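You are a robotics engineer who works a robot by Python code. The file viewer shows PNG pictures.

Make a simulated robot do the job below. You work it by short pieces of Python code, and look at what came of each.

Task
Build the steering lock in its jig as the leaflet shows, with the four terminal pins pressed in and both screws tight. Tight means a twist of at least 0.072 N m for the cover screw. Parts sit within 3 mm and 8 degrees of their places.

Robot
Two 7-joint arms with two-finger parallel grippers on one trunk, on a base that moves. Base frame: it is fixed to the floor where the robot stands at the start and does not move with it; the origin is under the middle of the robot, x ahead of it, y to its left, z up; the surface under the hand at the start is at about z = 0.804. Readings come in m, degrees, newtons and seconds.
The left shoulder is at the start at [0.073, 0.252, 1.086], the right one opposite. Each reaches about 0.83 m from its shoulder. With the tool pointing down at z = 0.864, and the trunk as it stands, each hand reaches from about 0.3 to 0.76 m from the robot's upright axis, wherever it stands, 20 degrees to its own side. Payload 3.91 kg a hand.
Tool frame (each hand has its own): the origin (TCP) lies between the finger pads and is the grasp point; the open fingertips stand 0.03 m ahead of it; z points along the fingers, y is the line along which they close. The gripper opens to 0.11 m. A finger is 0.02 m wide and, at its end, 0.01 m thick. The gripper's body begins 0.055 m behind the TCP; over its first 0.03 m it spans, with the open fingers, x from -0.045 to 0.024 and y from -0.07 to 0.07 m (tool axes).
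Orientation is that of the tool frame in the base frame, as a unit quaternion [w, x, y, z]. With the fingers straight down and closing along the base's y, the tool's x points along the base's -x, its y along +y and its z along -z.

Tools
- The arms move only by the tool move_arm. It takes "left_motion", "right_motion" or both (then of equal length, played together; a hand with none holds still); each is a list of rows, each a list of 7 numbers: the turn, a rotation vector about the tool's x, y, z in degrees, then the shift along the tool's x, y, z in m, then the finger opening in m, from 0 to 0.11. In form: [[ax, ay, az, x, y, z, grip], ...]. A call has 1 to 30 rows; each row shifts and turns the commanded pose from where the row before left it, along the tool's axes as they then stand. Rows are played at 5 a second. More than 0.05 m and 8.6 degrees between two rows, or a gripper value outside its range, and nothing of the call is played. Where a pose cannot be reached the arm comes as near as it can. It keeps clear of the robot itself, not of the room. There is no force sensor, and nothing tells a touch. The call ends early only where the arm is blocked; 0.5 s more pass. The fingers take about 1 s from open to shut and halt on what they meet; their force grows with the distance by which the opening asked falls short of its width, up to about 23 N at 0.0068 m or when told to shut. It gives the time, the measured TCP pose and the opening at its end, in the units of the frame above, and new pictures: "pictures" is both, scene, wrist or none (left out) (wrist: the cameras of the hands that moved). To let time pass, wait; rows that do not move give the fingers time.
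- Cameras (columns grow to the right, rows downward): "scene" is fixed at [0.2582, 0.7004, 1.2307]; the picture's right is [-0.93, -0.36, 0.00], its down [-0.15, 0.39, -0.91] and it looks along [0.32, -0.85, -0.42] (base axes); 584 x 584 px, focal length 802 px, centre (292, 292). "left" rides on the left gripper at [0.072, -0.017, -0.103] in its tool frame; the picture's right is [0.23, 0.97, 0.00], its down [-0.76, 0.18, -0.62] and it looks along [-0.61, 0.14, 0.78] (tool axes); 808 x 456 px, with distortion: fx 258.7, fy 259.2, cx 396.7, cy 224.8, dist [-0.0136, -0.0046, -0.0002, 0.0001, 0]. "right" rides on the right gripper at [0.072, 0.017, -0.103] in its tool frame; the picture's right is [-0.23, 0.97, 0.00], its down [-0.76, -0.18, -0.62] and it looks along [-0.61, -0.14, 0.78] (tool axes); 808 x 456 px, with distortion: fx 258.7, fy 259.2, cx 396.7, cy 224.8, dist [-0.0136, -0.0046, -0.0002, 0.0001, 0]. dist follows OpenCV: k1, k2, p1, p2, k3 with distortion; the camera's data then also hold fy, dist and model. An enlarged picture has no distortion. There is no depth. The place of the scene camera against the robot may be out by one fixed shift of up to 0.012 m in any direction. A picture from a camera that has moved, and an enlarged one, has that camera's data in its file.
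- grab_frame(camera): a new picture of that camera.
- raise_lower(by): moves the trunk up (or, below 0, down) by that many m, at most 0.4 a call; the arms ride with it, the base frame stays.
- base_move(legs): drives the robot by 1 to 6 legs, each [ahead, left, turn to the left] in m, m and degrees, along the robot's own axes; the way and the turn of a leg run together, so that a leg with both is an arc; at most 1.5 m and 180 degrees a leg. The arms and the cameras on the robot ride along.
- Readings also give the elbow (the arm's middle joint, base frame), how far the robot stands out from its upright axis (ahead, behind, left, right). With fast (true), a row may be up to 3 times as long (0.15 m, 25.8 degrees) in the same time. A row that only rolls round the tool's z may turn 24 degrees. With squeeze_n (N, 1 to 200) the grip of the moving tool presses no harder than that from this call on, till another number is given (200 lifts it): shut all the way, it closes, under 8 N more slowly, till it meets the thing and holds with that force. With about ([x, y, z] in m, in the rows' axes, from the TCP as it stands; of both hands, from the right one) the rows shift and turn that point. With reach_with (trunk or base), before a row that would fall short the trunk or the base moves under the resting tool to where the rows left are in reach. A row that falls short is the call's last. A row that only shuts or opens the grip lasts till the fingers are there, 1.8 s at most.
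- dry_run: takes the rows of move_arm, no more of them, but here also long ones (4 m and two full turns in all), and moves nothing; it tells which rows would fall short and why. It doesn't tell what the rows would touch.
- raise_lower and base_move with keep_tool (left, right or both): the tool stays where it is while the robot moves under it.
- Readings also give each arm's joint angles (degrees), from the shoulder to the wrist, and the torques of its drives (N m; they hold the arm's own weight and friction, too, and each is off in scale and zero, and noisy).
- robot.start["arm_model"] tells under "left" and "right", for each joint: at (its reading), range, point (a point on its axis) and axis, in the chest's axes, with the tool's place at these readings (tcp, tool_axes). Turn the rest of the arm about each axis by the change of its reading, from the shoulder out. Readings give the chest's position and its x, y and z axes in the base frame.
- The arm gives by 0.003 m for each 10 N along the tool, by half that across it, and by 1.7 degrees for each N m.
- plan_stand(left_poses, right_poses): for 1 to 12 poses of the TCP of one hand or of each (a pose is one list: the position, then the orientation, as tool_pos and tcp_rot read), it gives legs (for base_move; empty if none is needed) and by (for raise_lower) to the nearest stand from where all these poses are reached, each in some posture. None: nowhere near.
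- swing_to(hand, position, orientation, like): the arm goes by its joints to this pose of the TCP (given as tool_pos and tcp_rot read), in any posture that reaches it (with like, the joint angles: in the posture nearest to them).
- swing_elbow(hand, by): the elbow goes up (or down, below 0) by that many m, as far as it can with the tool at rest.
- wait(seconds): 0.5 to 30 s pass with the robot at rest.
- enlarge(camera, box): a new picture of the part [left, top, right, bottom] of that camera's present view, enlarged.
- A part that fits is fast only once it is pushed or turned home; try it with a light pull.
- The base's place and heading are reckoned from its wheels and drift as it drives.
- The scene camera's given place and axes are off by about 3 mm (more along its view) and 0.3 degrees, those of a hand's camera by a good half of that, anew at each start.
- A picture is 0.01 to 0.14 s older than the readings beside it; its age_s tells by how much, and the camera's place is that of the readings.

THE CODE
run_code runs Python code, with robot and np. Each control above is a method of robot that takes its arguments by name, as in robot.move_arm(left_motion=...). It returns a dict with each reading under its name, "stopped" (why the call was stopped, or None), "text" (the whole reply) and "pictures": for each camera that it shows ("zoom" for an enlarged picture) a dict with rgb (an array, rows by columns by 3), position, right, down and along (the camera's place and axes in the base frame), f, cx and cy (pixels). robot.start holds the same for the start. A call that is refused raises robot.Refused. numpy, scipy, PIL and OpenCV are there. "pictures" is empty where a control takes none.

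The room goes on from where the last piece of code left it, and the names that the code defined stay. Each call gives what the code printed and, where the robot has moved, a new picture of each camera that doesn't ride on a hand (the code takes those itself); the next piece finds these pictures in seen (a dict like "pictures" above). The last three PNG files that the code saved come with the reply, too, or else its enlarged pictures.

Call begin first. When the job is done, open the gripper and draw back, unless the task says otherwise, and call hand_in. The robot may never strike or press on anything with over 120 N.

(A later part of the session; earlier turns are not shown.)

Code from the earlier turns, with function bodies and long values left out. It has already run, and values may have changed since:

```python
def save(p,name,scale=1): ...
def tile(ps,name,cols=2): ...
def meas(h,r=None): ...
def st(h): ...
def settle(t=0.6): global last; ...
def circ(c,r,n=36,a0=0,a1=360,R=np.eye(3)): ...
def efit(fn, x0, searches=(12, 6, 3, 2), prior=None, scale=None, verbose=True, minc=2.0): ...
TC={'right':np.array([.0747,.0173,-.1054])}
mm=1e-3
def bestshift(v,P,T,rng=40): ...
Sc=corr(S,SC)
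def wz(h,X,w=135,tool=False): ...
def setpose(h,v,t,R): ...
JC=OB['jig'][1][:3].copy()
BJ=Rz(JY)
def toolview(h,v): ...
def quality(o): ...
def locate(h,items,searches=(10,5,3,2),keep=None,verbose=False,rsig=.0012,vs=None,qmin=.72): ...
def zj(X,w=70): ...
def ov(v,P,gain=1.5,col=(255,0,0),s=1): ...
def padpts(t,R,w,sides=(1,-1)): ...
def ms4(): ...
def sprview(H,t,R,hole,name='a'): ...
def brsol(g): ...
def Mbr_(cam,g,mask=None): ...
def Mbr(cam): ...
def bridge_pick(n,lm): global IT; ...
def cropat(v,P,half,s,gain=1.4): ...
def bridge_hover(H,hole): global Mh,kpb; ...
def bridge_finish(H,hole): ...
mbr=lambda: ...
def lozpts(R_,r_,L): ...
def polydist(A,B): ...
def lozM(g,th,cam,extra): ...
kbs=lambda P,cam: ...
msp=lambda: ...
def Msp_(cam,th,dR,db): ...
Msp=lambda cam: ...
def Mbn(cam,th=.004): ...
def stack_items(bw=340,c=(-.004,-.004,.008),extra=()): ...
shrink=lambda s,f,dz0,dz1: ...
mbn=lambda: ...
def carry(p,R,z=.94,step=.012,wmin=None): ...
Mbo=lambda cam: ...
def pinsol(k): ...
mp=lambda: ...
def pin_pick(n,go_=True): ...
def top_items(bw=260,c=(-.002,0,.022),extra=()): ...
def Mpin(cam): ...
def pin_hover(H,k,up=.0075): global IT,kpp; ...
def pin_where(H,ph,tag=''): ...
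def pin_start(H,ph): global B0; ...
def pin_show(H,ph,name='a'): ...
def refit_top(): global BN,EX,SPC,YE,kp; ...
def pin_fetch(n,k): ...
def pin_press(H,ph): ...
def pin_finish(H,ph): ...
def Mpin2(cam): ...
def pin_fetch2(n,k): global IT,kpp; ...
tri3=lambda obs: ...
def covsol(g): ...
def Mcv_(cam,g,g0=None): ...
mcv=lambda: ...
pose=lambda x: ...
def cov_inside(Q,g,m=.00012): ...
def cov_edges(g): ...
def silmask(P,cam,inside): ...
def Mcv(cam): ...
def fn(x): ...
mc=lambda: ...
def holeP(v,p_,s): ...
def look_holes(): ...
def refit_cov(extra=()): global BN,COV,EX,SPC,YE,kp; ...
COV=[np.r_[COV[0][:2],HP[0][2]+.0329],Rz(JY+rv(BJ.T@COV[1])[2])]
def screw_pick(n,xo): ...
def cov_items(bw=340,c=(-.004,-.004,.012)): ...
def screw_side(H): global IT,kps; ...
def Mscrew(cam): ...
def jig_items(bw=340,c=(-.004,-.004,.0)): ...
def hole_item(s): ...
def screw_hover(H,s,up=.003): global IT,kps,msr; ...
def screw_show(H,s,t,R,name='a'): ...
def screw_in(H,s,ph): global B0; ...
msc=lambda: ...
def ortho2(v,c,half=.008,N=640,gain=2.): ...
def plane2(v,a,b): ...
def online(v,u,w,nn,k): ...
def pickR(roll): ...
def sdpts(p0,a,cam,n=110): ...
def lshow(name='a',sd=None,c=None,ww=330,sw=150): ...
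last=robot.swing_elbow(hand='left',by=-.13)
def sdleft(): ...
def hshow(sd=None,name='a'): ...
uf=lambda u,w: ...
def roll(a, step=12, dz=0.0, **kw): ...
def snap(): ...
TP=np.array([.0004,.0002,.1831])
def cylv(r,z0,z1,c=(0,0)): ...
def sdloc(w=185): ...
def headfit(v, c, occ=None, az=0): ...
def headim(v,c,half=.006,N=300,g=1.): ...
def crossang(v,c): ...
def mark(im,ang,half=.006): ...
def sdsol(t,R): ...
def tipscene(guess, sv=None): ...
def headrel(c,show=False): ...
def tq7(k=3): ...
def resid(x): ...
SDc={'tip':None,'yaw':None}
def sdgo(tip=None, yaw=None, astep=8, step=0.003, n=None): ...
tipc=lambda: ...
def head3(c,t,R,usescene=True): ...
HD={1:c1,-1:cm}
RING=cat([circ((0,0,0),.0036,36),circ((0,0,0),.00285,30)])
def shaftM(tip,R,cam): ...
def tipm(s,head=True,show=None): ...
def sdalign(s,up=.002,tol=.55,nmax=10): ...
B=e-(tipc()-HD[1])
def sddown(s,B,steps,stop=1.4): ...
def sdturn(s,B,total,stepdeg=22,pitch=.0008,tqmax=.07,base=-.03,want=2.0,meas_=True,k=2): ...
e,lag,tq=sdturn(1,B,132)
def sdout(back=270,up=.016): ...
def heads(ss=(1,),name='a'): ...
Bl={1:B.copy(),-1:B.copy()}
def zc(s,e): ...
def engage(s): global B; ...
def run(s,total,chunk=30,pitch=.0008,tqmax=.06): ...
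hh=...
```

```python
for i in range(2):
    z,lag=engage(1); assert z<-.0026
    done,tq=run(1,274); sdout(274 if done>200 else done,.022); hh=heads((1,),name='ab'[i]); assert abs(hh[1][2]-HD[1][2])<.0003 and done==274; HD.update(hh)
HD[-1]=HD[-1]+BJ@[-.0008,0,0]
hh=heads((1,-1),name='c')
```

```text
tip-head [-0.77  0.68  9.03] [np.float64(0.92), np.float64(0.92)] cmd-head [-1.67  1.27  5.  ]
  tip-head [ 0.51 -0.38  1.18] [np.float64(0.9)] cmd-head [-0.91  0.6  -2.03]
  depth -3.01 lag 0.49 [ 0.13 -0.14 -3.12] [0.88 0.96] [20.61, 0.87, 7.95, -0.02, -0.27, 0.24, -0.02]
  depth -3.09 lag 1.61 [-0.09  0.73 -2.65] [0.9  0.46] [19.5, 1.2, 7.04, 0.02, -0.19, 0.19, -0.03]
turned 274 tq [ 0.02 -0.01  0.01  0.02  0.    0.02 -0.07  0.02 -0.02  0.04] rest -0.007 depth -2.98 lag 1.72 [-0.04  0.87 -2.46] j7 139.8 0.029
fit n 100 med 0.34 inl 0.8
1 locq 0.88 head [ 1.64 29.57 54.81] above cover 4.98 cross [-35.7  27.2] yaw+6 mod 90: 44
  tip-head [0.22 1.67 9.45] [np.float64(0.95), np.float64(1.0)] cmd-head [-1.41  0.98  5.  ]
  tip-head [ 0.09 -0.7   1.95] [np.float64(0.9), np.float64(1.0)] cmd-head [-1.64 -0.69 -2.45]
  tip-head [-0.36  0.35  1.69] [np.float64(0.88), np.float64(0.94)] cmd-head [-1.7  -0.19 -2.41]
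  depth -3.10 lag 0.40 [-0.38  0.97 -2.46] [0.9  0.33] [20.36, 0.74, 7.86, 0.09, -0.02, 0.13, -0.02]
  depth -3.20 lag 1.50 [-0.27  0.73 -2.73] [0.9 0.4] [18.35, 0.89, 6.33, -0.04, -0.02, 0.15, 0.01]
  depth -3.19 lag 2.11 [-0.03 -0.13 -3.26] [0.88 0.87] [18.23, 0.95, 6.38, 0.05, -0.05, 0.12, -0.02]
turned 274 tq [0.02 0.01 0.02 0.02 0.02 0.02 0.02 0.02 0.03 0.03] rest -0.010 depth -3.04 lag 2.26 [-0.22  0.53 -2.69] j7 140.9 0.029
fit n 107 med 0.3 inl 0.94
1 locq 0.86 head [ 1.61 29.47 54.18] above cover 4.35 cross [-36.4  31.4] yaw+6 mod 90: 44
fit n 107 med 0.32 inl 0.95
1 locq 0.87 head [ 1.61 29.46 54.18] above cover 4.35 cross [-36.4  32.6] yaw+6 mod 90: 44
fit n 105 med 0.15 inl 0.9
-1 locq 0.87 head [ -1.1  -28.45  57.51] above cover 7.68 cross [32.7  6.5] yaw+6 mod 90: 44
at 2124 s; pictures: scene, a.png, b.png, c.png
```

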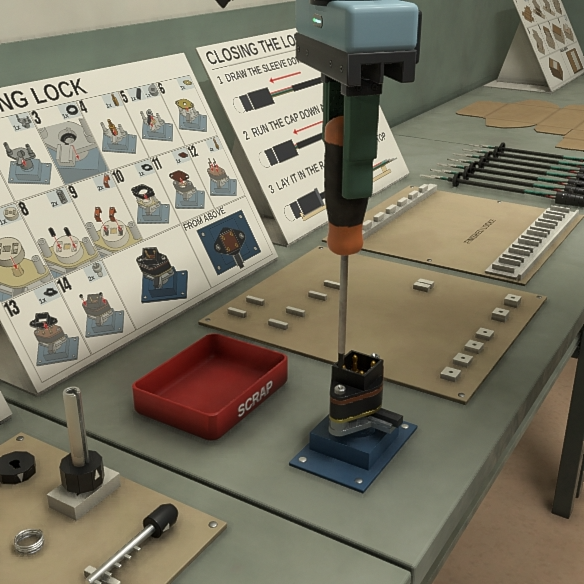

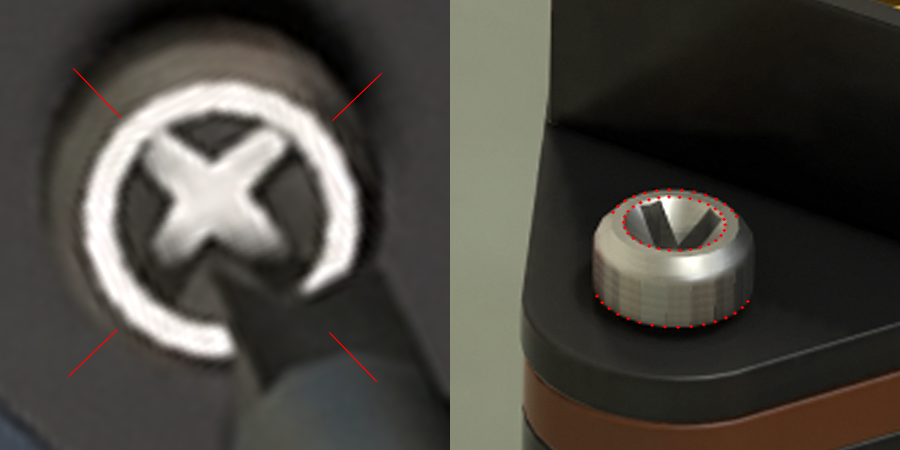

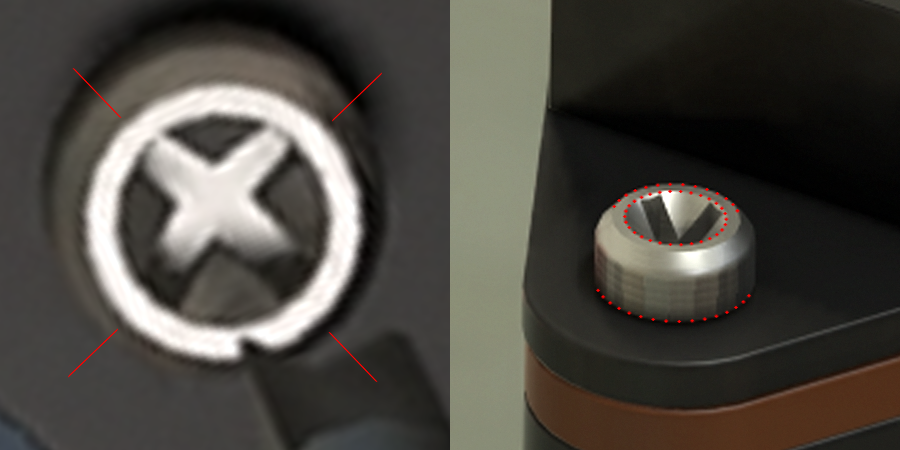

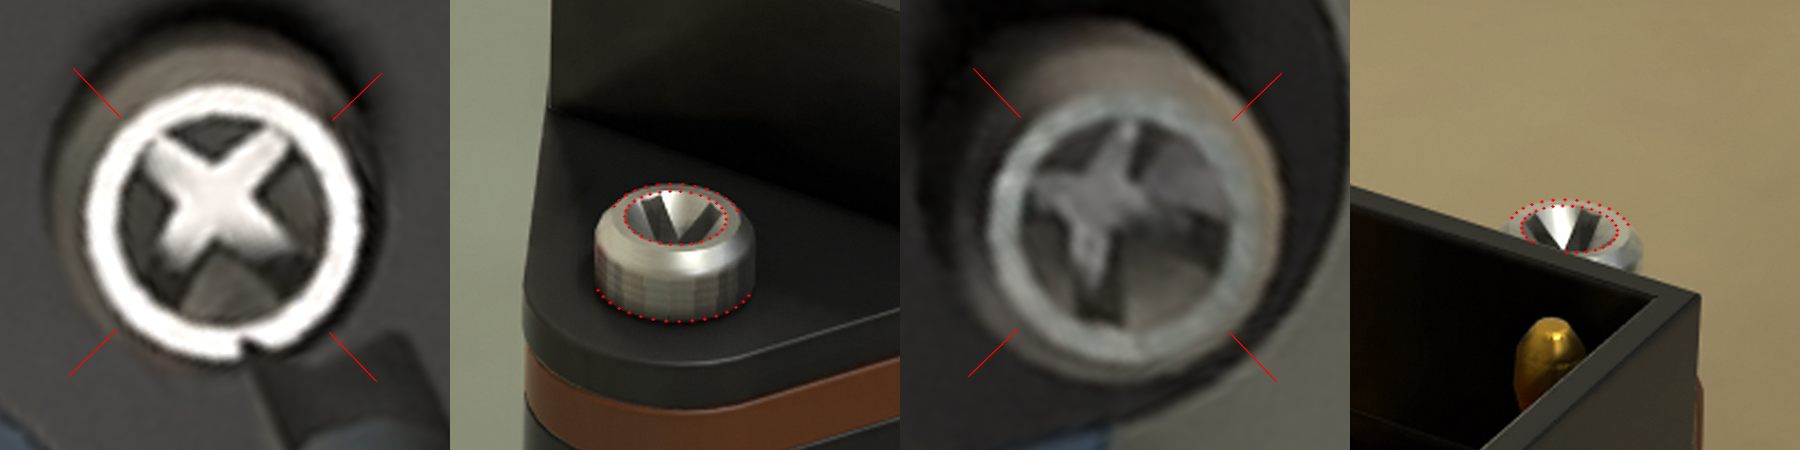

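```python
HD.update(hh); YW={1:SDc['yaw'],-1:162}
def hop(s):
    z=COV[0][2]+.028
    sdgo(np.r_[tipc()[:2],z],step=.005); sdgo(np.r_[(HD[s]-Bl[s])[:2],z],YW[s],step=.008); settle(.5)
    sdgo(HD[s]+[0,0,.014]-Bl[s]*[1,1,0],step=.005); settle(.5)
def headxy(s,name='a'):
    t,R=sdloc(); v=setpose('right',wz('right',HD[s]),t,R); c,q=headfit(v,HD[s],sdsol(t,R)); sv=zj(c,40)
    print(s,'locq %.2f q %.2f'%(locate.q,q),'head',(BJ.T@(c-JC)*1000).round(2),'predicted above cover %.2f'%((c[2]-COV[0][2])*1000))
    tile([mark(headim(v,c,N=450),SDc['yaw']+6),ov(sv,RING[0]+c,1.3)[67:517,67:517]],name); return c
Bl[-1]=Bl[1].copy(); hop(-1); HD[-1]=headxy(-1,'a')
z,lag=engage(-1); tipm(-1,show='b'); assert z<-.0026
done,tq=run(-1,218); sdout(274,.022); hh=heads((-1,),name='c')
```

```text
-1 locq 0.92 q 0.98 head [ -1.07 -28.35  57.51] predicted above cover 7.68
  tip-head [1.6  0.51 9.72] [np.float64(0.57), np.float64(0.94)] cmd-head [-1.34 -0.55  5.  ]
  tip-head [-0.68 -0.88  1.25] [np.float64(0.65), np.float64(0.36)] cmd-head [-2.94 -1.06 -2.72]
  tip-head [ 0.33 -0.51  1.98] [np.float64(0.65), np.float64(0.4)] cmd-head [-2.46 -0.45 -2.2 ]
  depth -1.79 lag 1.71 [ 0.08 -0.   -1.81] [0.7  0.63] [20.73, 0.35, 8.66, 0.0, -0.1, 0.1, -0.02]
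  depth -2.88 lag 1.22 [-0.23 -0.06 -2.88] [0.7  0.76] [20.52, 0.88, 8.58, -0.03, -0.04, 0.22, -0.04]
  depth -2.94 lag 1.95 [-0.23 -0.04 -2.92] [0.72 0.82] [19.54, 0.6, 7.56, -0.07, -0.05, 0.19, -0.02]
turned 218 tq [0.04 0.03 0.04 0.01 0.   0.01 0.04 0.02] rest -0.017 depth -2.87 lag 2.01 [-0.25  0.53 -2.55] j7 145.3 0.029
fit n 78 med 0.49 inl 0.77
-1 locq 0.90 head [ -1.12 -28.37  57.04] above cover 7.21 cross [-36.2  23.2] yaw+6 mod 90: 44
at 2160 s; pictures: scene, a.png, b.png, c.png
```

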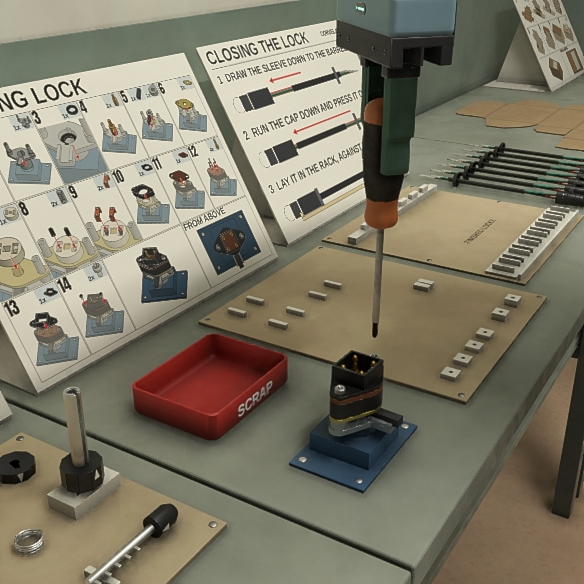

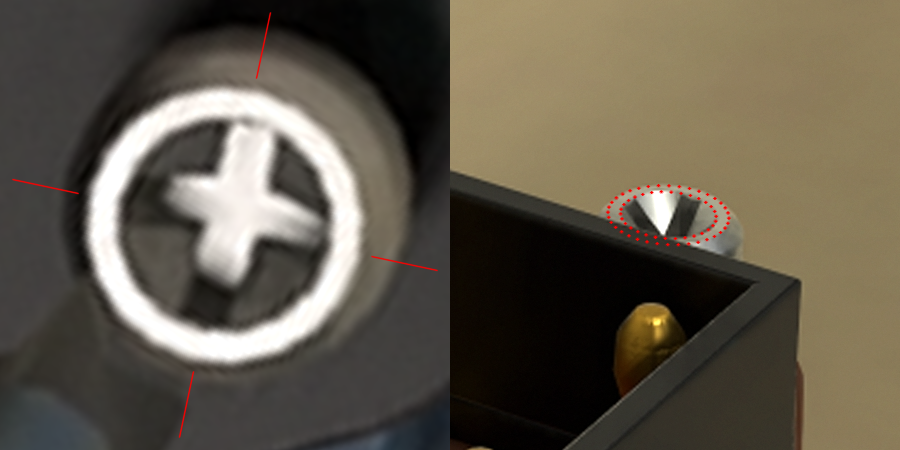

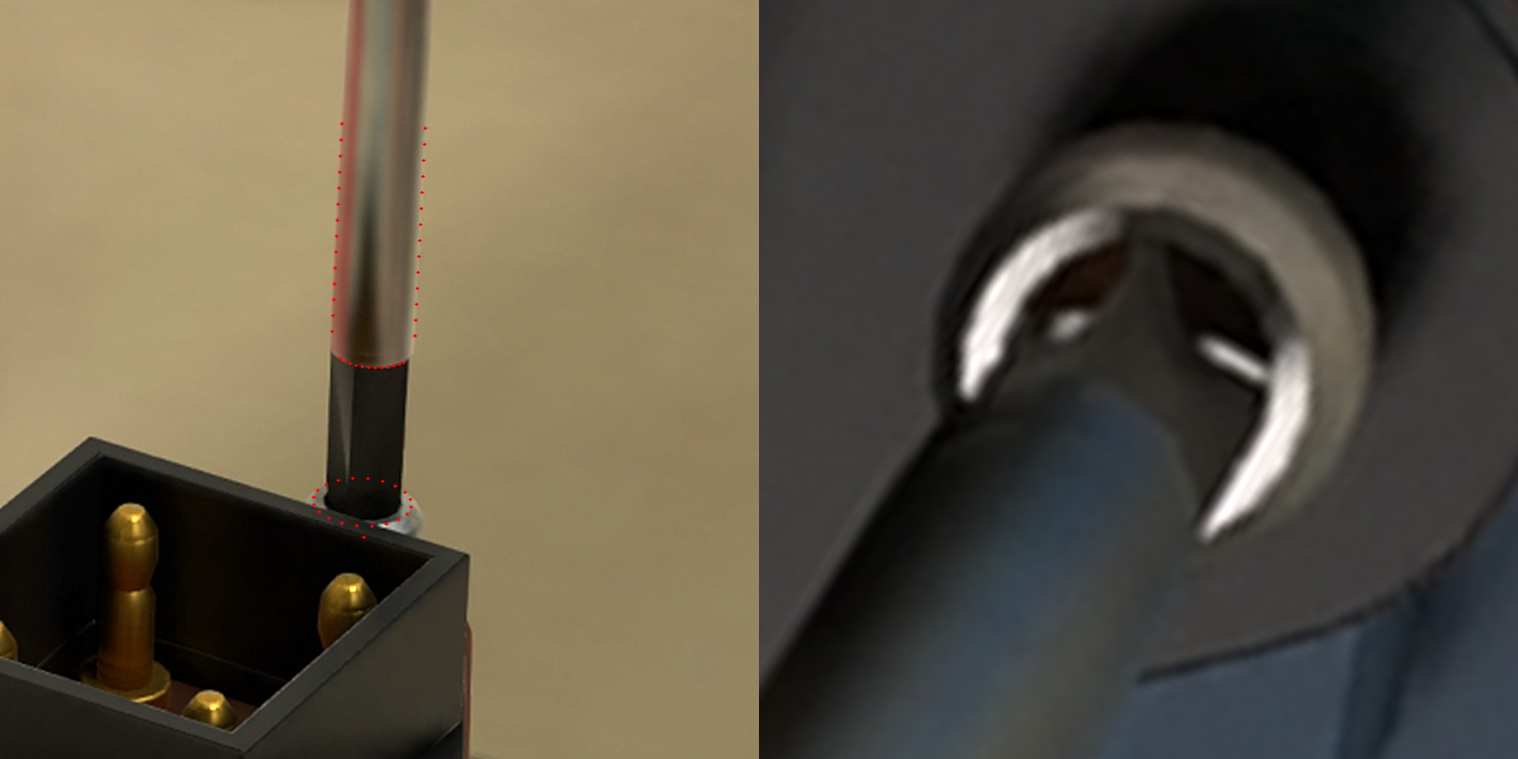

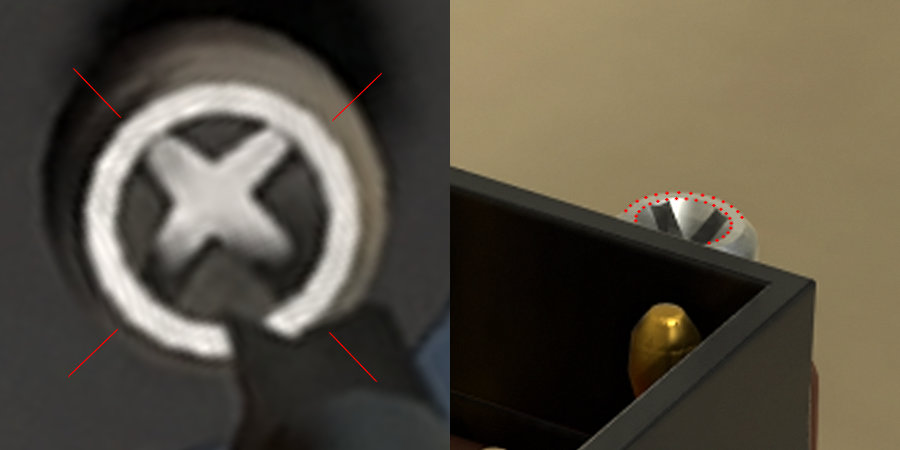

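```python
HD.update(hh)
for i in range(4):
    z,lag=engage(-1); assert z<-.0026
    done,tq=run(-1,274); sdout(274 if done>200 else done,.024); HD[-1]=headxy(-1,'abca'[i]); assert done==274
```

```text
tip-head [-0.48 -0.51  9.95] [np.float64(0.7), np.float64(1.0)] cmd-head [-2.79  0.06  5.  ]
  tip-head [ 0.79 -0.15  2.91] [np.float64(0.7), np.float64(1.0)] cmd-head [-2.31  0.57 -2.95]
  tip-head [-0.47  0.48  1.68] [np.float64(0.75), np.float64(0.9)] cmd-head [-2.86  0.67 -3.59]
  tip-head [-0.28 -0.27  1.3 ] [np.float64(0.72), np.float64(0.48)] cmd-head [-2.53  0.34 -3.36]
  depth -2.83 lag 0.67 [-0.36  0.28 -2.62] [0.75 0.38] [19.93, 0.78, 7.78, 0.16, -0.09, -0.01, -0.01]
  depth -2.81 lag 1.89 [-0.11 -0.64 -3.15] [0.75 1.  ] [19.18, 0.2, 7.47, 0.09, 0.0, 0.19, -0.01]
turned 274 tq [ 0.02  0.01  0.01 -0.04  0.03  0.04 -0.01 -0.04  0.03  0.04] rest -0.020 depth -2.89 lag 1.81 [-0.14  0.64 -2.52] j7 145.9 0.029
-1 locq 0.85 q 1.00 head [ -0.84 -28.32  56.43] predicted above cover 6.60
  tip-head [-0.14  0.07 10.17] [np.float64(0.7), np.float64(0.83)] cmd-head [-2.26  0.6   5.  ]
  tip-head [0.3  0.63 1.72] [np.float64(0.68), np.float64(0.57)] cmd-head [-2.12  0.53 -3.17]
  tip-head [0.18 1.36 2.19] [np.float64(0.65), np.float64(0.91)] cmd-head [-2.33  0.09 -2.98]
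  tip-head [-0.89  0.43  2.91] [np.float64(0.7), np.float64(0.57)] cmd-head [-2.46 -0.87 -3.11]
  tip-head [ 12.32 -46.47 -23.47] [np.float64(0.9)] cmd-head [-1.84 -1.17 -3.75]
Traceback (most recent call last):
  File "code243", line 3, in <module>
    z,lag=engage(-1); assert z<-.0026
          ~~~~~~^^^^
  File "code240", line 6, in engage
    e,ok=sdalign(s,.002,tol=.65); assert ok
         ~~~~~~~^^^^^^^^^^^^^^^^
  File "code234", line 28, in sdalign
    assert np.linalg.norm(d[:2])<.006
           ^^^^^^^^^^^^^^^^^^^^^^^^^^
AssertionError
at 2199 s; pictures: scene, a.png
```

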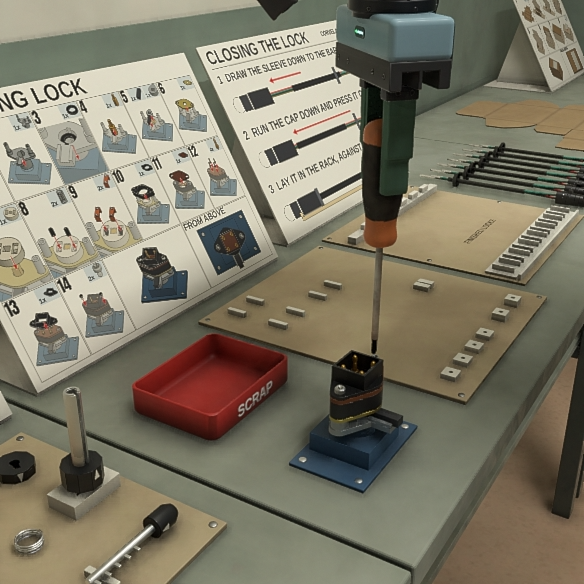

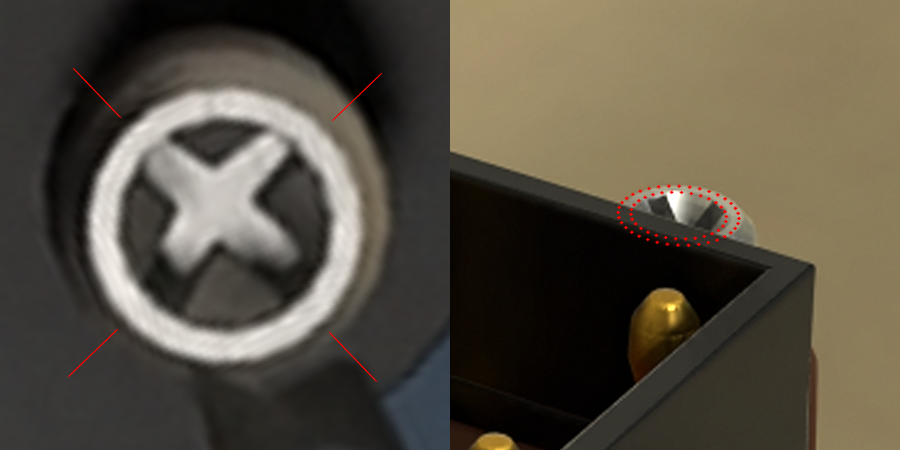

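```python
tipm_old=tipm
def tipm(s,show=None):
    c=HD[s]; t,R=sdloc(); q0=locate.q; tip=t+R@TP; sv=zj(tip+[0,0,.014],64)
    # sliding along the wrist camera's line of sight is what the locate knows least
    los=tip-(t+R@TC['right']); los/=np.linalg.norm(los)
    fn=lambda x:[(sv,*shaftM(tip+x,R,sv['position']))]
    P,T=shaftM(tip,R,sv['position']); sh=bestshift(sv,P,T,24); dist=(tip-sv['position'])@sv['along']
    x0=los*(sh[1]*dist/sv['f']/(los@sv['down']))
    pr=lambda x:np.r_[(x-los*(x@los))/.0003*2,(x@los)/.002]
    x=efit(fn,x0,(12,6,3,2),prior=pr,verbose=False,scale=.001); tipm.q=[round(float(q0),2),round(float(quality(fn(x))),2)]; tipm.d=x
    assert np.linalg.norm(x)<.004 and q0>.6,(x,q0)
    if show:
        o=fn(x); a=ov(sv,np.vstack([o[0][1],tip+x,circ(c,.0036,20)[0]]),1.5,s=1.3); v=setpose('right',wz('right',c),t+x,R); tile([a,headim(v,c,.008,N=a.shape[0])],show)
    return tip+x-c
for i in range(2): e=tipm(-1,show='a'); print(e*1000,tipm.q,tipm.d*1000)
```

```text
[0.2571 0.0123 2.1348] [0.89, 0.75] [0.2571 0.118  1.2053]
[0.2601 0.0056 2.1291] [0.89, 0.72] [0.2549 0.1159 1.1799]
at 2199 s; pictures: a.png
```

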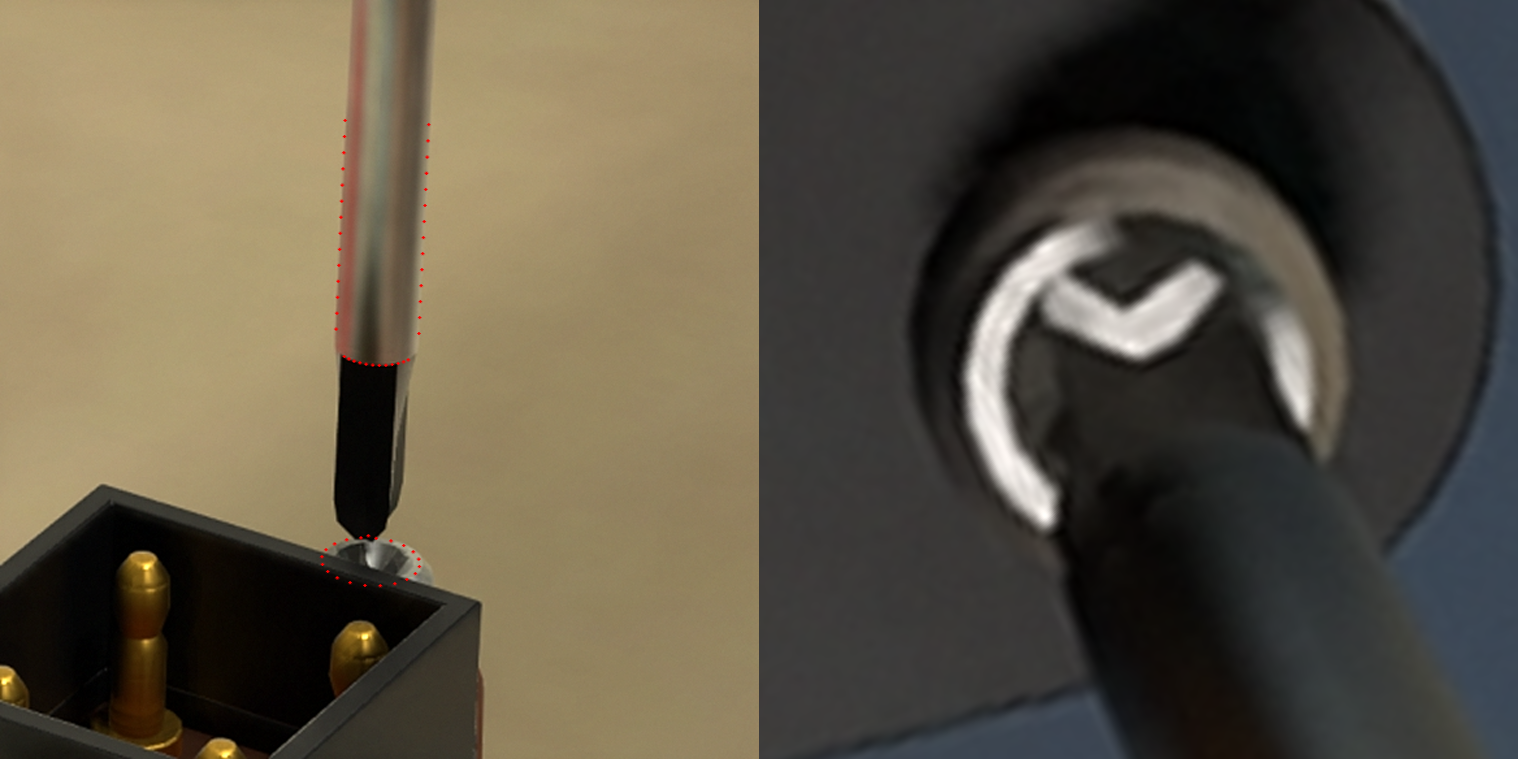

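```python
st('right'); t,R=sdloc(); print((t-meas('right')[0])*1000,last['chest position'])
wv=wz('right',[0,0,.08],200,tool=True); vt=toolview('right',wv)
sd=(t+R@[.0002,.0001,TP[2]-.102],R[:,2]); sv=zj(t+R[:,2]*.05,130); w=last['right_grip_width']
a=ov(sv,np.vstack([padpts(t,R,w),sdpts(*sd,sv['position'],160)]),1.6,s=1.6)
save(a,'a')
```

```text
right pos [0.4112 0.0965 1.0646] err mm [2.4 1.4 7.2] rot err [ 0.07  0.15 -0.44] grip 0.029 J [111.6, -2.8, -80.6, 86.5, 90.6, -99.3, -128.2]
[ 0.6725 -0.01   -2.5129] [0.0287, 0.0005, 1.1996]
at 2199 s; pictures: a.png
```

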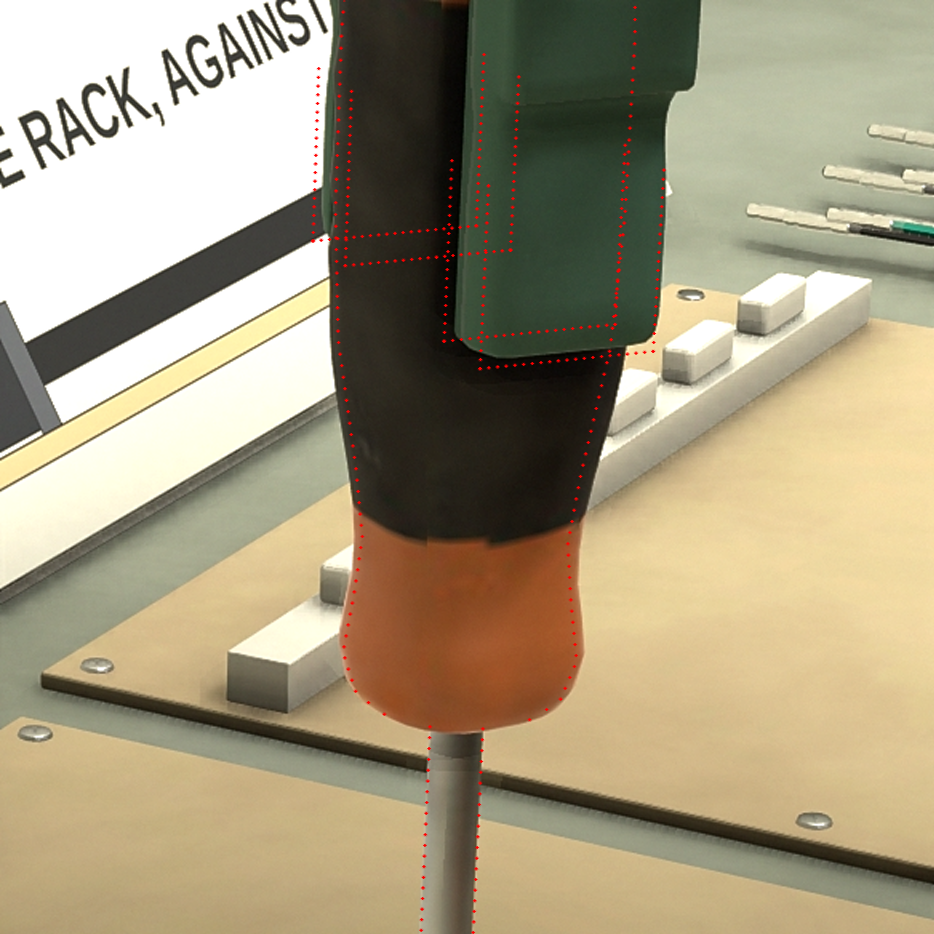

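```python
def engage(s):
    global B
    sdgo(HD[s]+[0,0,.004]-Bl[s],step=.004); settle(.5)
    e,ok=sdalign(s,.002,tol=.65,nmax=14); assert ok
    B=e-(tipc()-HD[s]); Bl[s]=B.copy()
    sdgo(HD[s]+np.r_[(tipc()-HD[s])[:2],-.003-B[2]-.0005],step=.002); settle(.5)
    for i in range(6):
        e=tipm(s); z=zc(s,e); lag=(z-(tipc()-HD[s])[2]-B[2])*1000; print('  depth %.2f lag %.2f'%(z*1000,lag),(e*1000).round(2),np.array(tipm.q),last['right_joint torques'])
        if lag>1.5 and (z<-.0027 or lag>2.2): break
        sdgo(tipc()+[0,0,-min(max(2.0-lag,.6),1.2)*mm]); settle(.5)
    return z,lag
for i in range(3):
    z,lag=engage(-1); assert z<-.0025
    done,tq=run(-1,274); sdout(274 if done>200 else done,.022); HD[-1]=headxy(-1,'abc'[i]); assert done==274
```

```text
tip-head [-0.23  1.21  5.04] [0.89, 0.6] cmd-head [-2.26  0.6  -0.66]
  tip-head [-0.08  1.15  1.3 ] [0.9, 0.7] cmd-head [-2.02 -0.6  -3.71]
  tip-head [-0.56 -0.25  2.05] [0.9, 0.72] cmd-head [-1.97 -1.41 -3.22]
  depth -2.84 lag 0.66 [-0.26 -0.45 -3.04] [0.88 0.68] [20.85, 0.71, 8.57, -0.01, -0.24, -0.06, -0.04]
  depth -2.82 lag 1.88 [-0.26 -0.62 -3.12] [0.88 0.65] [18.77, 0.45, 6.61, 0.09, -0.18, 0.06, 0.0]
turned 274 tq [-0.04  0.02  0.01  0.02  0.02  0.04  0.05 -0.04  0.01  0.03] rest -0.013 depth -2.50 lag 2.20 [ 0.46 -0.31 -2.73] j7 145.5 0.029
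-1 locq 0.83 q 1.00 head [ -0.31 -28.54  55.82] predicted above cover 5.99
  tip-head [1.26 0.88 4.66] [0.86, 0.65] cmd-head [-1.41 -1.16 -1.27]
  tip-head [ 0.71 -0.37  3.11] [0.81, 0.65] cmd-head [-2.67 -2.04 -3.93]
  tip-head [-0.26 -0.57  1.95] [0.86, 0.7] cmd-head [-3.17 -1.78 -4.71]
  depth -2.72 lag 0.78 [-0.12 -0.7  -3.09] [0.88 0.65] [20.67, 0.4, 8.47, 0.15, -0.04, 0.05, -0.01]
  depth -2.75 lag 1.95 [-0.07 -0.75 -3.15] [0.86 0.62] [18.59, 0.33, 6.81, 0.16, -0.11, 0.19, -0.05]
turned 274 tq [ 0.02  0.03  0.    0.03  0.01  0.01 -0.07 -0.02  0.02  0.03] rest -0.010 depth -2.74 lag 1.96 [-0.08 -0.11 -2.79] j7 145.6 0.029
-1 locq 0.85 q 1.00 head [ -0.2  -28.61  55.21] predicted above cover 5.38
  tip-head [-0.04 -0.6   3.68] [0.86, 0.75] cmd-head [-2.91 -1.21 -2.65]
  tip-head [0.31 0.55 1.92] [0.87, 0.75] cmd-head [-2.86 -0.61 -4.33]
  depth -1.68 lag 1.82 [-0.   -0.07 -1.71] [0.87 0.68] [20.45, -0.26, 8.03, 0.19, -0.17, 0.17, -0.02]
  depth -2.93 lag 1.17 [-0.32 -0.31 -3.05] [0.85 0.68] [20.53, 0.53, 8.35, 0.18, -0.12, 0.17, -0.03]
  depth -2.93 lag 2.00 [-0.32 -0.31 -3.05] [0.88 0.72] [19.38, 0.51, 7.47, 0.3, -0.11, 0.16, -0.02]
turned 274 tq [ 0.01  0.05 -0.01  0.03  0.01 -0.07 -0.04 -0.06 -0.01 -0.05] rest 0.000 depth -2.80 lag 2.13 [-0.12 -0.02 -2.79] j7 145.6 0.029
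-1 locq 0.79 q 1.00 head [ -0.2  -28.62  54.6 ] predicted above cover 4.77
at 2297 s; pictures: scene, a.png, b.png, c.png
```

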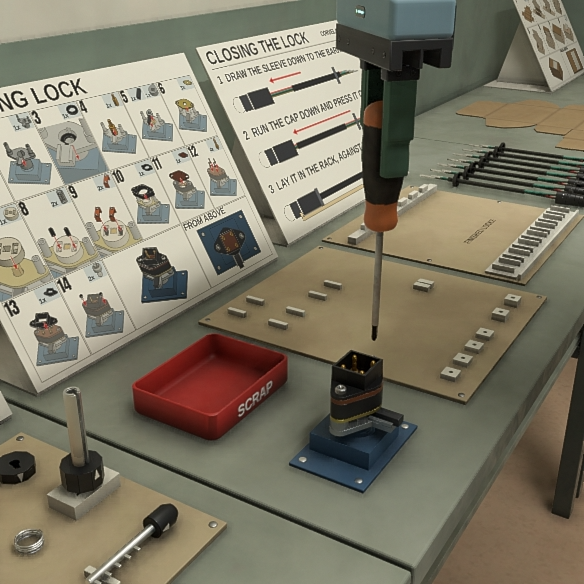

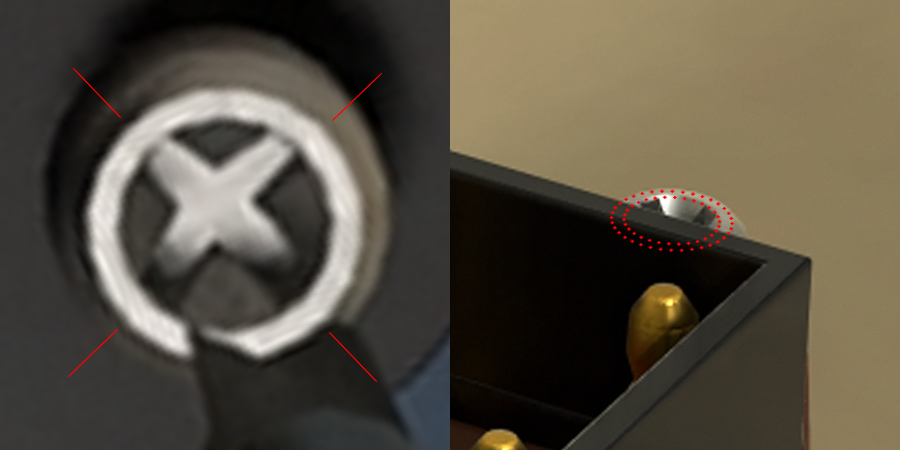

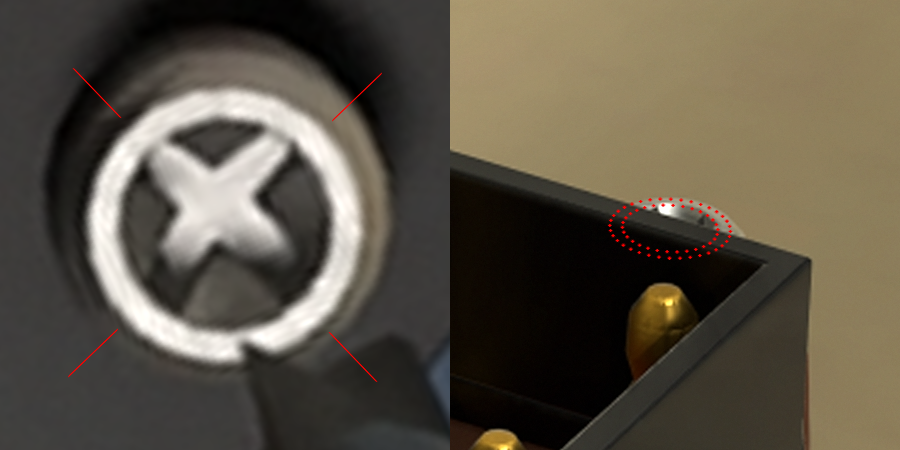

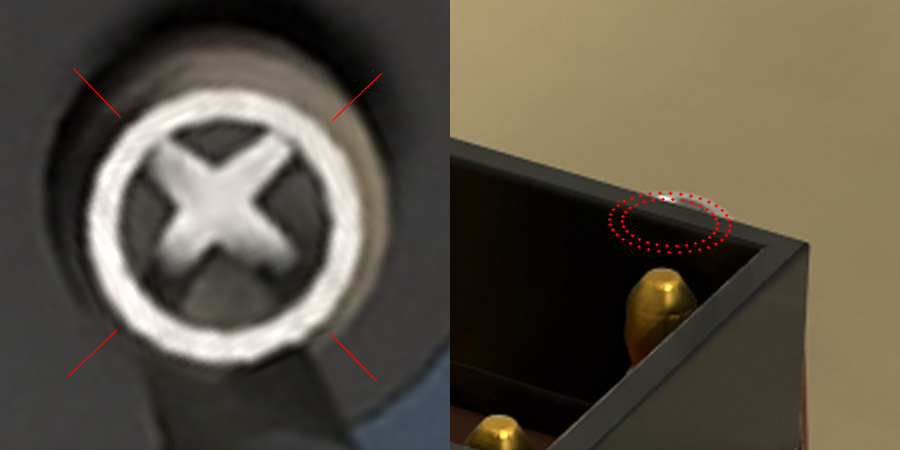

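```python
def creep(s,total,stepdeg=5,tqmax=.04,pitch=.0008,k=2):
    done=0; out=[]
    while done<total-1e-6:
        a=min(stepdeg,total-done); sdgo(tipc()+[0,0,-pitch*a/360],SDc['yaw']-a); done+=a; HD[s]=HD[s]-[0,0,pitch*a/360]
        t0=last['right_joint torques'][6]; settle(.5); tq=tq7(k)
        if tq>tqmax: tq=tq7(4)
        out.append((done,t0,round(tq,3)))
        if tq>tqmax: break
    e=tipm(s); z=zc(s,e); print(' '.join('%g:%.2f/%.3f'%o for o in out)); print('crept',done,'depth %.2f lag %.2f'%(z*1000,(z-(tipc()-HD[s])[2]-B[2])*1000),(e*1000).round(2),'j7',last['right_joint angles'][6],last['right_grip_width'],'pred %.2f'%((HD[s][2]-COV[0][2])*1000))
    return done,tq
z,lag=engage(-1); assert z<-.0025
done,tq=run(-1,180)
if done==180: d2,tq=creep(-1,94)
```

```text
tip-head [0.14 1.   4.86] [0.89, 0.72] cmd-head [-3.17 -1.16 -2.25]
  tip-head [-0.11 -0.12  2.15] [0.84, 0.72] cmd-head [-3.31 -2.16 -5.11]
  depth -2.91 lag 0.59 [-0.19 -0.21 -3.  ] [0.85 0.68] [20.2, -0.07, 8.04, 0.34, -0.07, 0.12, 0.01]
  depth -2.90 lag 1.80 [-0.13 -0.39 -3.1 ] [0.89 0.72] [18.56, 0.13, 6.65, 0.21, -0.03, 0.13, 0.0]
turned 180 tq [ 0.04  0.02  0.04  0.04  0.01 -0.01] rest -0.013 depth -2.68 lag 2.02 [ 3.65 -0.54 -3.48] j7 52.0 0.029
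5:0.03/-0.015 10:0.03/-0.015 15:-0.04/-0.010 20:0.02/-0.005 25:0.00/-0.005 30:0.00/-0.005 35:0.04/-0.010 40:0.01/-0.010 45:0.02/-0.005 50:0.03/-0.015 55:0.02/0.000 60:-0.01/-0.010 65:0.02/-0.005 70:0.02/-0.015 75:-0.04/-0.030 80:0.01/-0.020 85:0.03/-0.020 90:0.00/-0.005 94:-0.05/-0.010
crept 94 depth -2.74 lag 1.96 [-0.2  -0.17 -2.81] j7 145.9 0.029 pred 4.17
at 2351 s; pictures: scene, 5132_zoom.png, 5192_zoom.png, 5193_zoom.png
```

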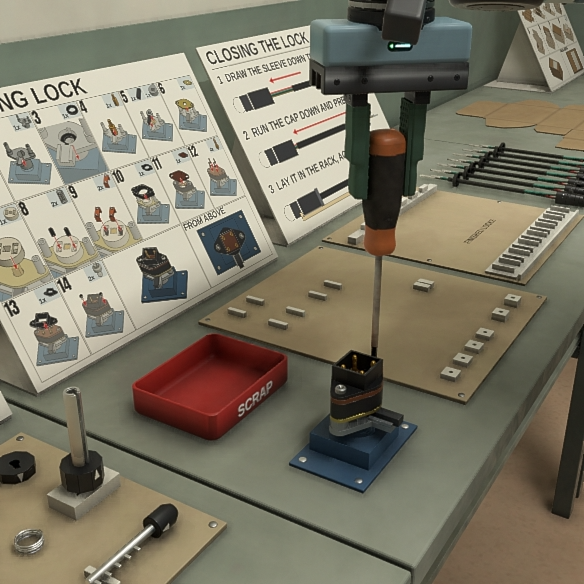

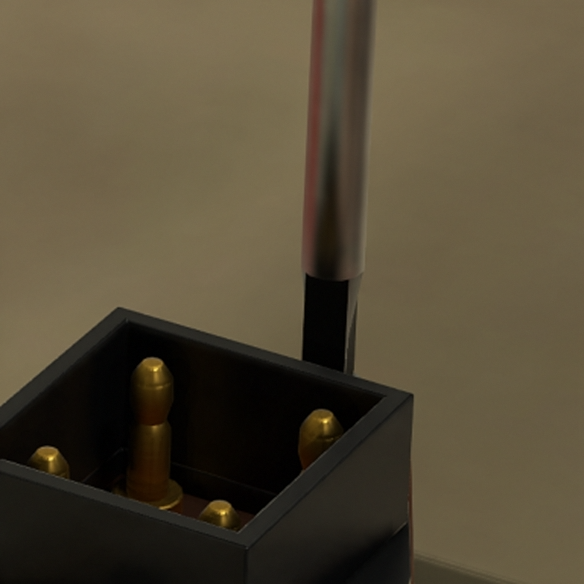

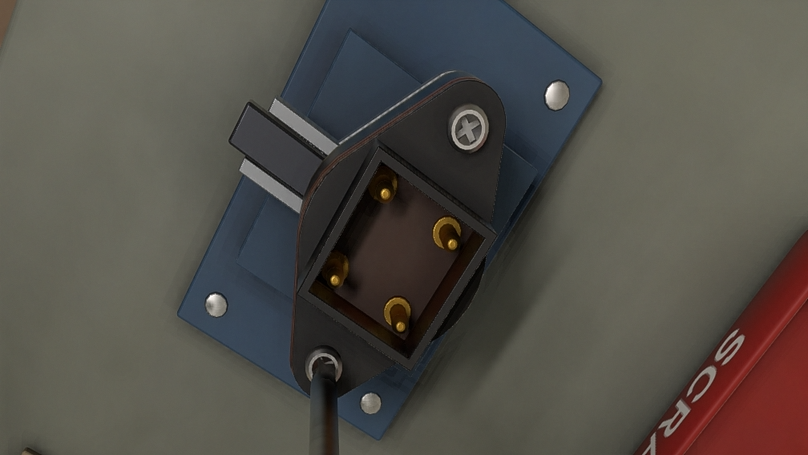

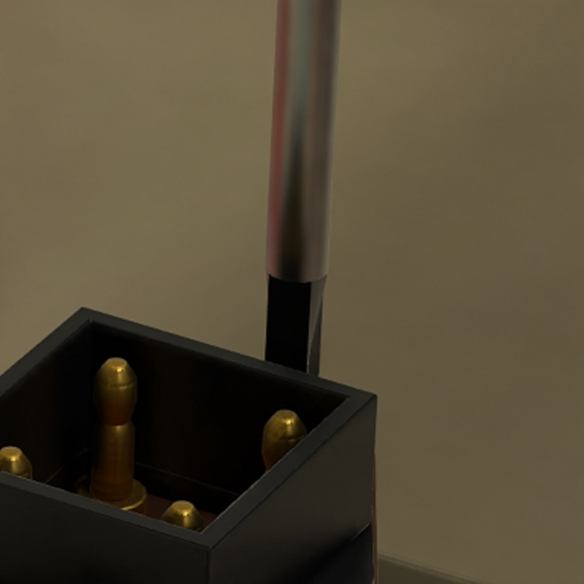

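```python
sdout(274,.022); HD[-1]=headxy(-1,'a')
z,lag=engage(-1); assert z<-.0024
d2,tq=creep(-1,200,stepdeg=4,tqmax=.02); tipm(-1,show='b')
```

```text
-1 locq 0.84 q 1.00 head [ -0.22 -28.71  54.  ] predicted above cover 4.17
  tip-head [0.61 0.84 5.17] [0.9, 0.68] cmd-head [-3.2  -2.03 -3.27]
  tip-head [-0.02 -0.52  1.52] [0.85, 0.75] cmd-head [-3.81 -2.87 -6.44]
  depth -2.48 lag 1.02 [-0.26 -0.51 -2.72] [0.86 0.75] [20.32, 0.36, 8.45, 0.36, 0.1, -0.09, -0.02]
  depth -2.81 lag 1.67 [-0.36 -0.55 -3.06] [0.87 0.68] [19.3, -0.05, 7.36, 0.32, 0.02, -0.01, -0.01]
4:-0.02/-0.020 8:-0.04/0.000 12:0.04/-0.015 16:0.04/-0.010 20:-0.02/-0.010 24:-0.01/-0.010 28:0.04/-0.010 32:0.04/-0.005 36:0.04/-0.040 40:0.02/-0.020 44:0.02/0.000 48:0.03/-0.020 52:-0.02/-0.015 56:0.00/0.005 60:0.03/-0.020 64:0.04/0.005 68:0.01/-0.005 72:0.03/0.005 76:0.00/0.000 80:-0.05/-0.010 84:0.03/-0.010 88:0.02/-0.005 92:0.02/0.000 96:0.02/0.010 100:0.03/-0.015 104:0.03/-0.020 108:0.04/-0.005 112:0.06/-0.005 116:0.02/-0.025 120:0.03/-0.020 124:0.03/-0.030 128:0.05/-0.015 132:0.03/-0.025 136:0.03/-0.020 140:0.05/-0.015 144:0.04/-0.015 148:0.03/-0.040 152:0.03/-0.005 156:0.00/0.005 160:0.02/-0.005 164:0.02/0.000 168:-0.01/0.000 172:0.02/-0.030 176:0.02/0.000 180:0.04/0.000 184:0.05/-0.005 188:0.05/0.005 192:0.00/0.000 196:0.03/0.020 200:0.07/-0.005
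crept 200 depth -2.70 lag 1.78 [-0.1   0.04 -2.66] j7 71.7 0.029 pred 3.72
at 2470 s; pictures: scene, a.png, b.png
```

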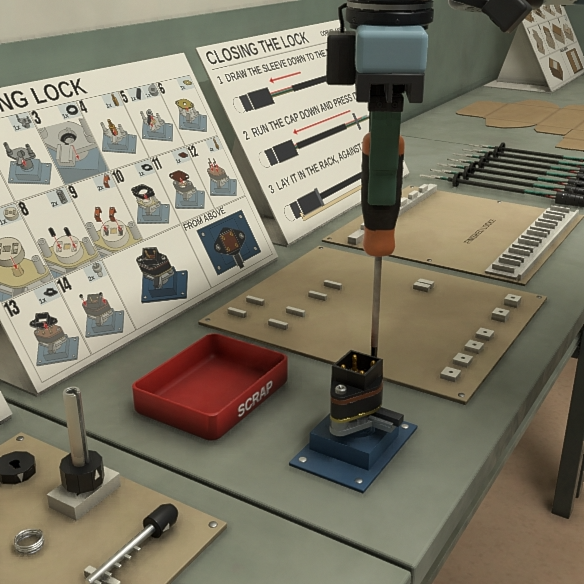

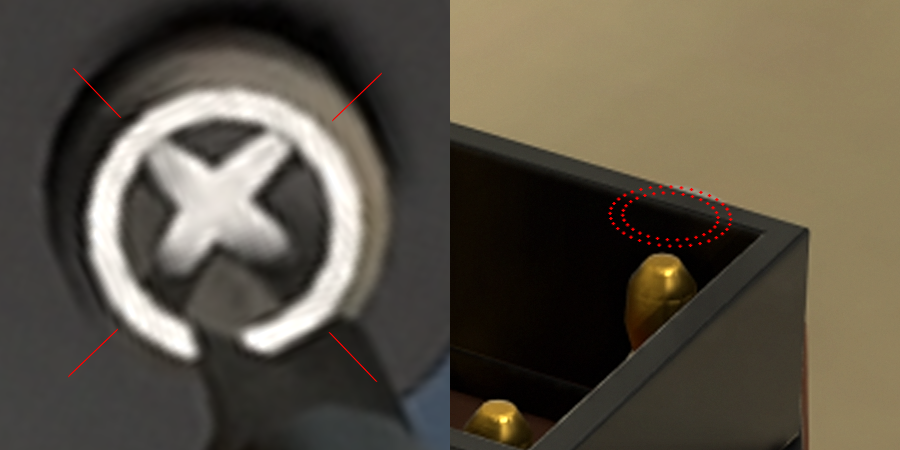

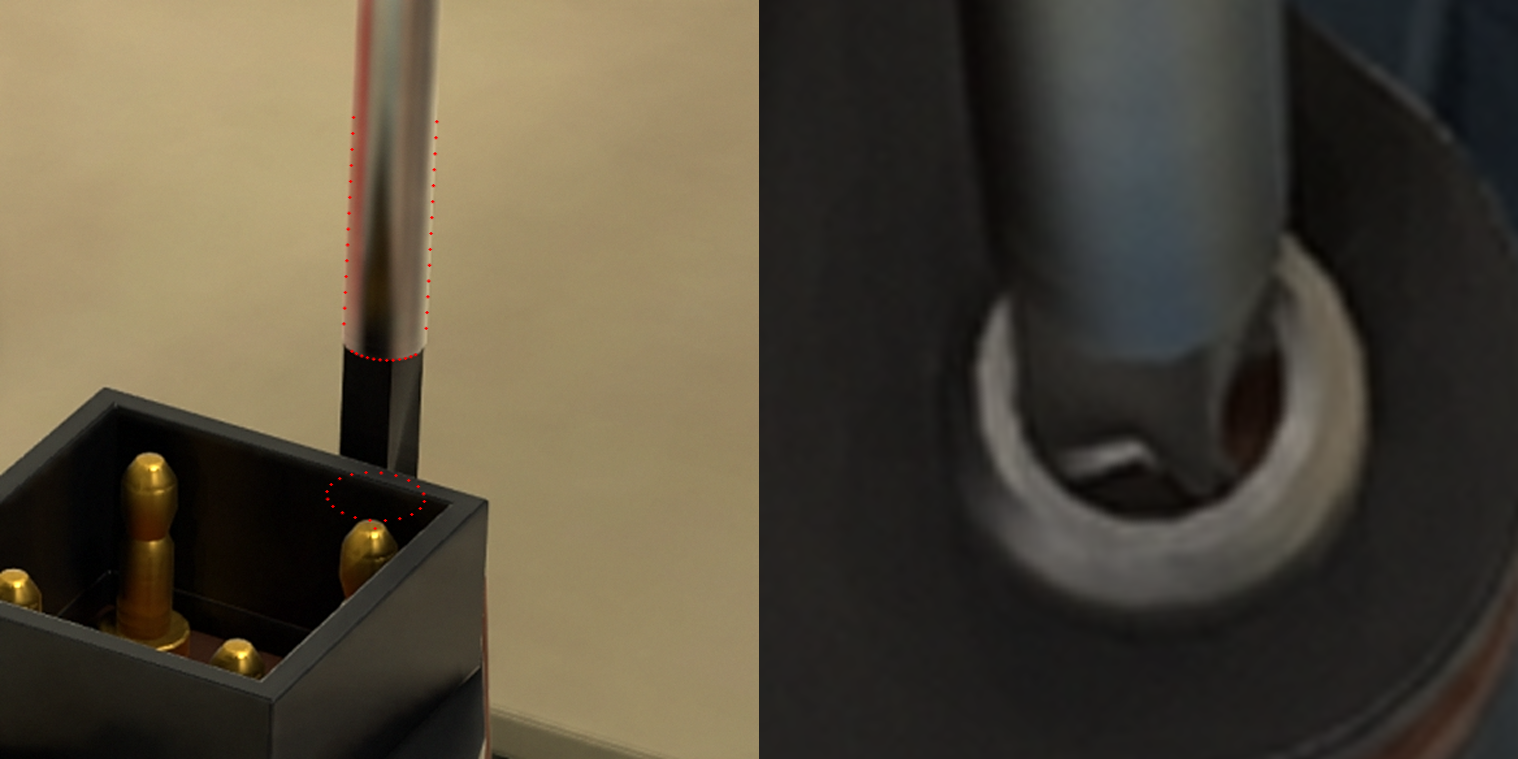

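```python
def creep(s,total,stepdeg=4,tqmax=.03,t0max=.11,pitch=.0008,k=2):
    done=0; out=[]
    while done<total-1e-6:
        a=min(stepdeg,total-done); ta=last['t']; sdgo(tipc()+[0,0,-pitch*a/360],SDc['yaw']-a); done+=a; HD[s]=HD[s]-[0,0,pitch*a/360]
        t0=last['right_joint torques'][6]; dt=last['t']-ta; settle(.5); tq=tq7(k)
        if tq>tqmax: tq=tq7(4)
        out.append((done,t0,round(tq,3),dt))
        if tq>tqmax or t0>t0max: break
    e=tipm(s); z=zc(s,e); print(' '.join('%g:%.2f/%.3f(%.1f)'%o for o in out)); print('crept',done,'depth %.2f lag %.2f'%(z*1000,(z-(tipc()-HD[s])[2]-B[2])*1000),(e*1000).round(2),'j7',last['right_joint angles'][6],last['right_grip_width'],'pred %.2f'%((HD[s][2]-COV[0][2])*1000))
    return done,tq
d2,tq=creep(-1,40); tipm(-1,show='b')
```

```text
4:0.04/0.020(1.3) 8:0.06/0.010(0.7) 12:0.04/0.000(0.8) 16:0.07/0.025(0.9) 20:0.07/0.010(0.9) 24:0.04/0.015(0.6) 28:0.03/0.015(0.9) 32:0.05/0.020(0.6) 36:0.10/0.023(0.8) 40:0.05/0.042(0.9)
crept 40 depth -2.66 lag 1.82 [-0.1   0.07 -2.61] j7 111.5 0.029 pred 3.63
at 2494 s; pictures: scene, b.png
```

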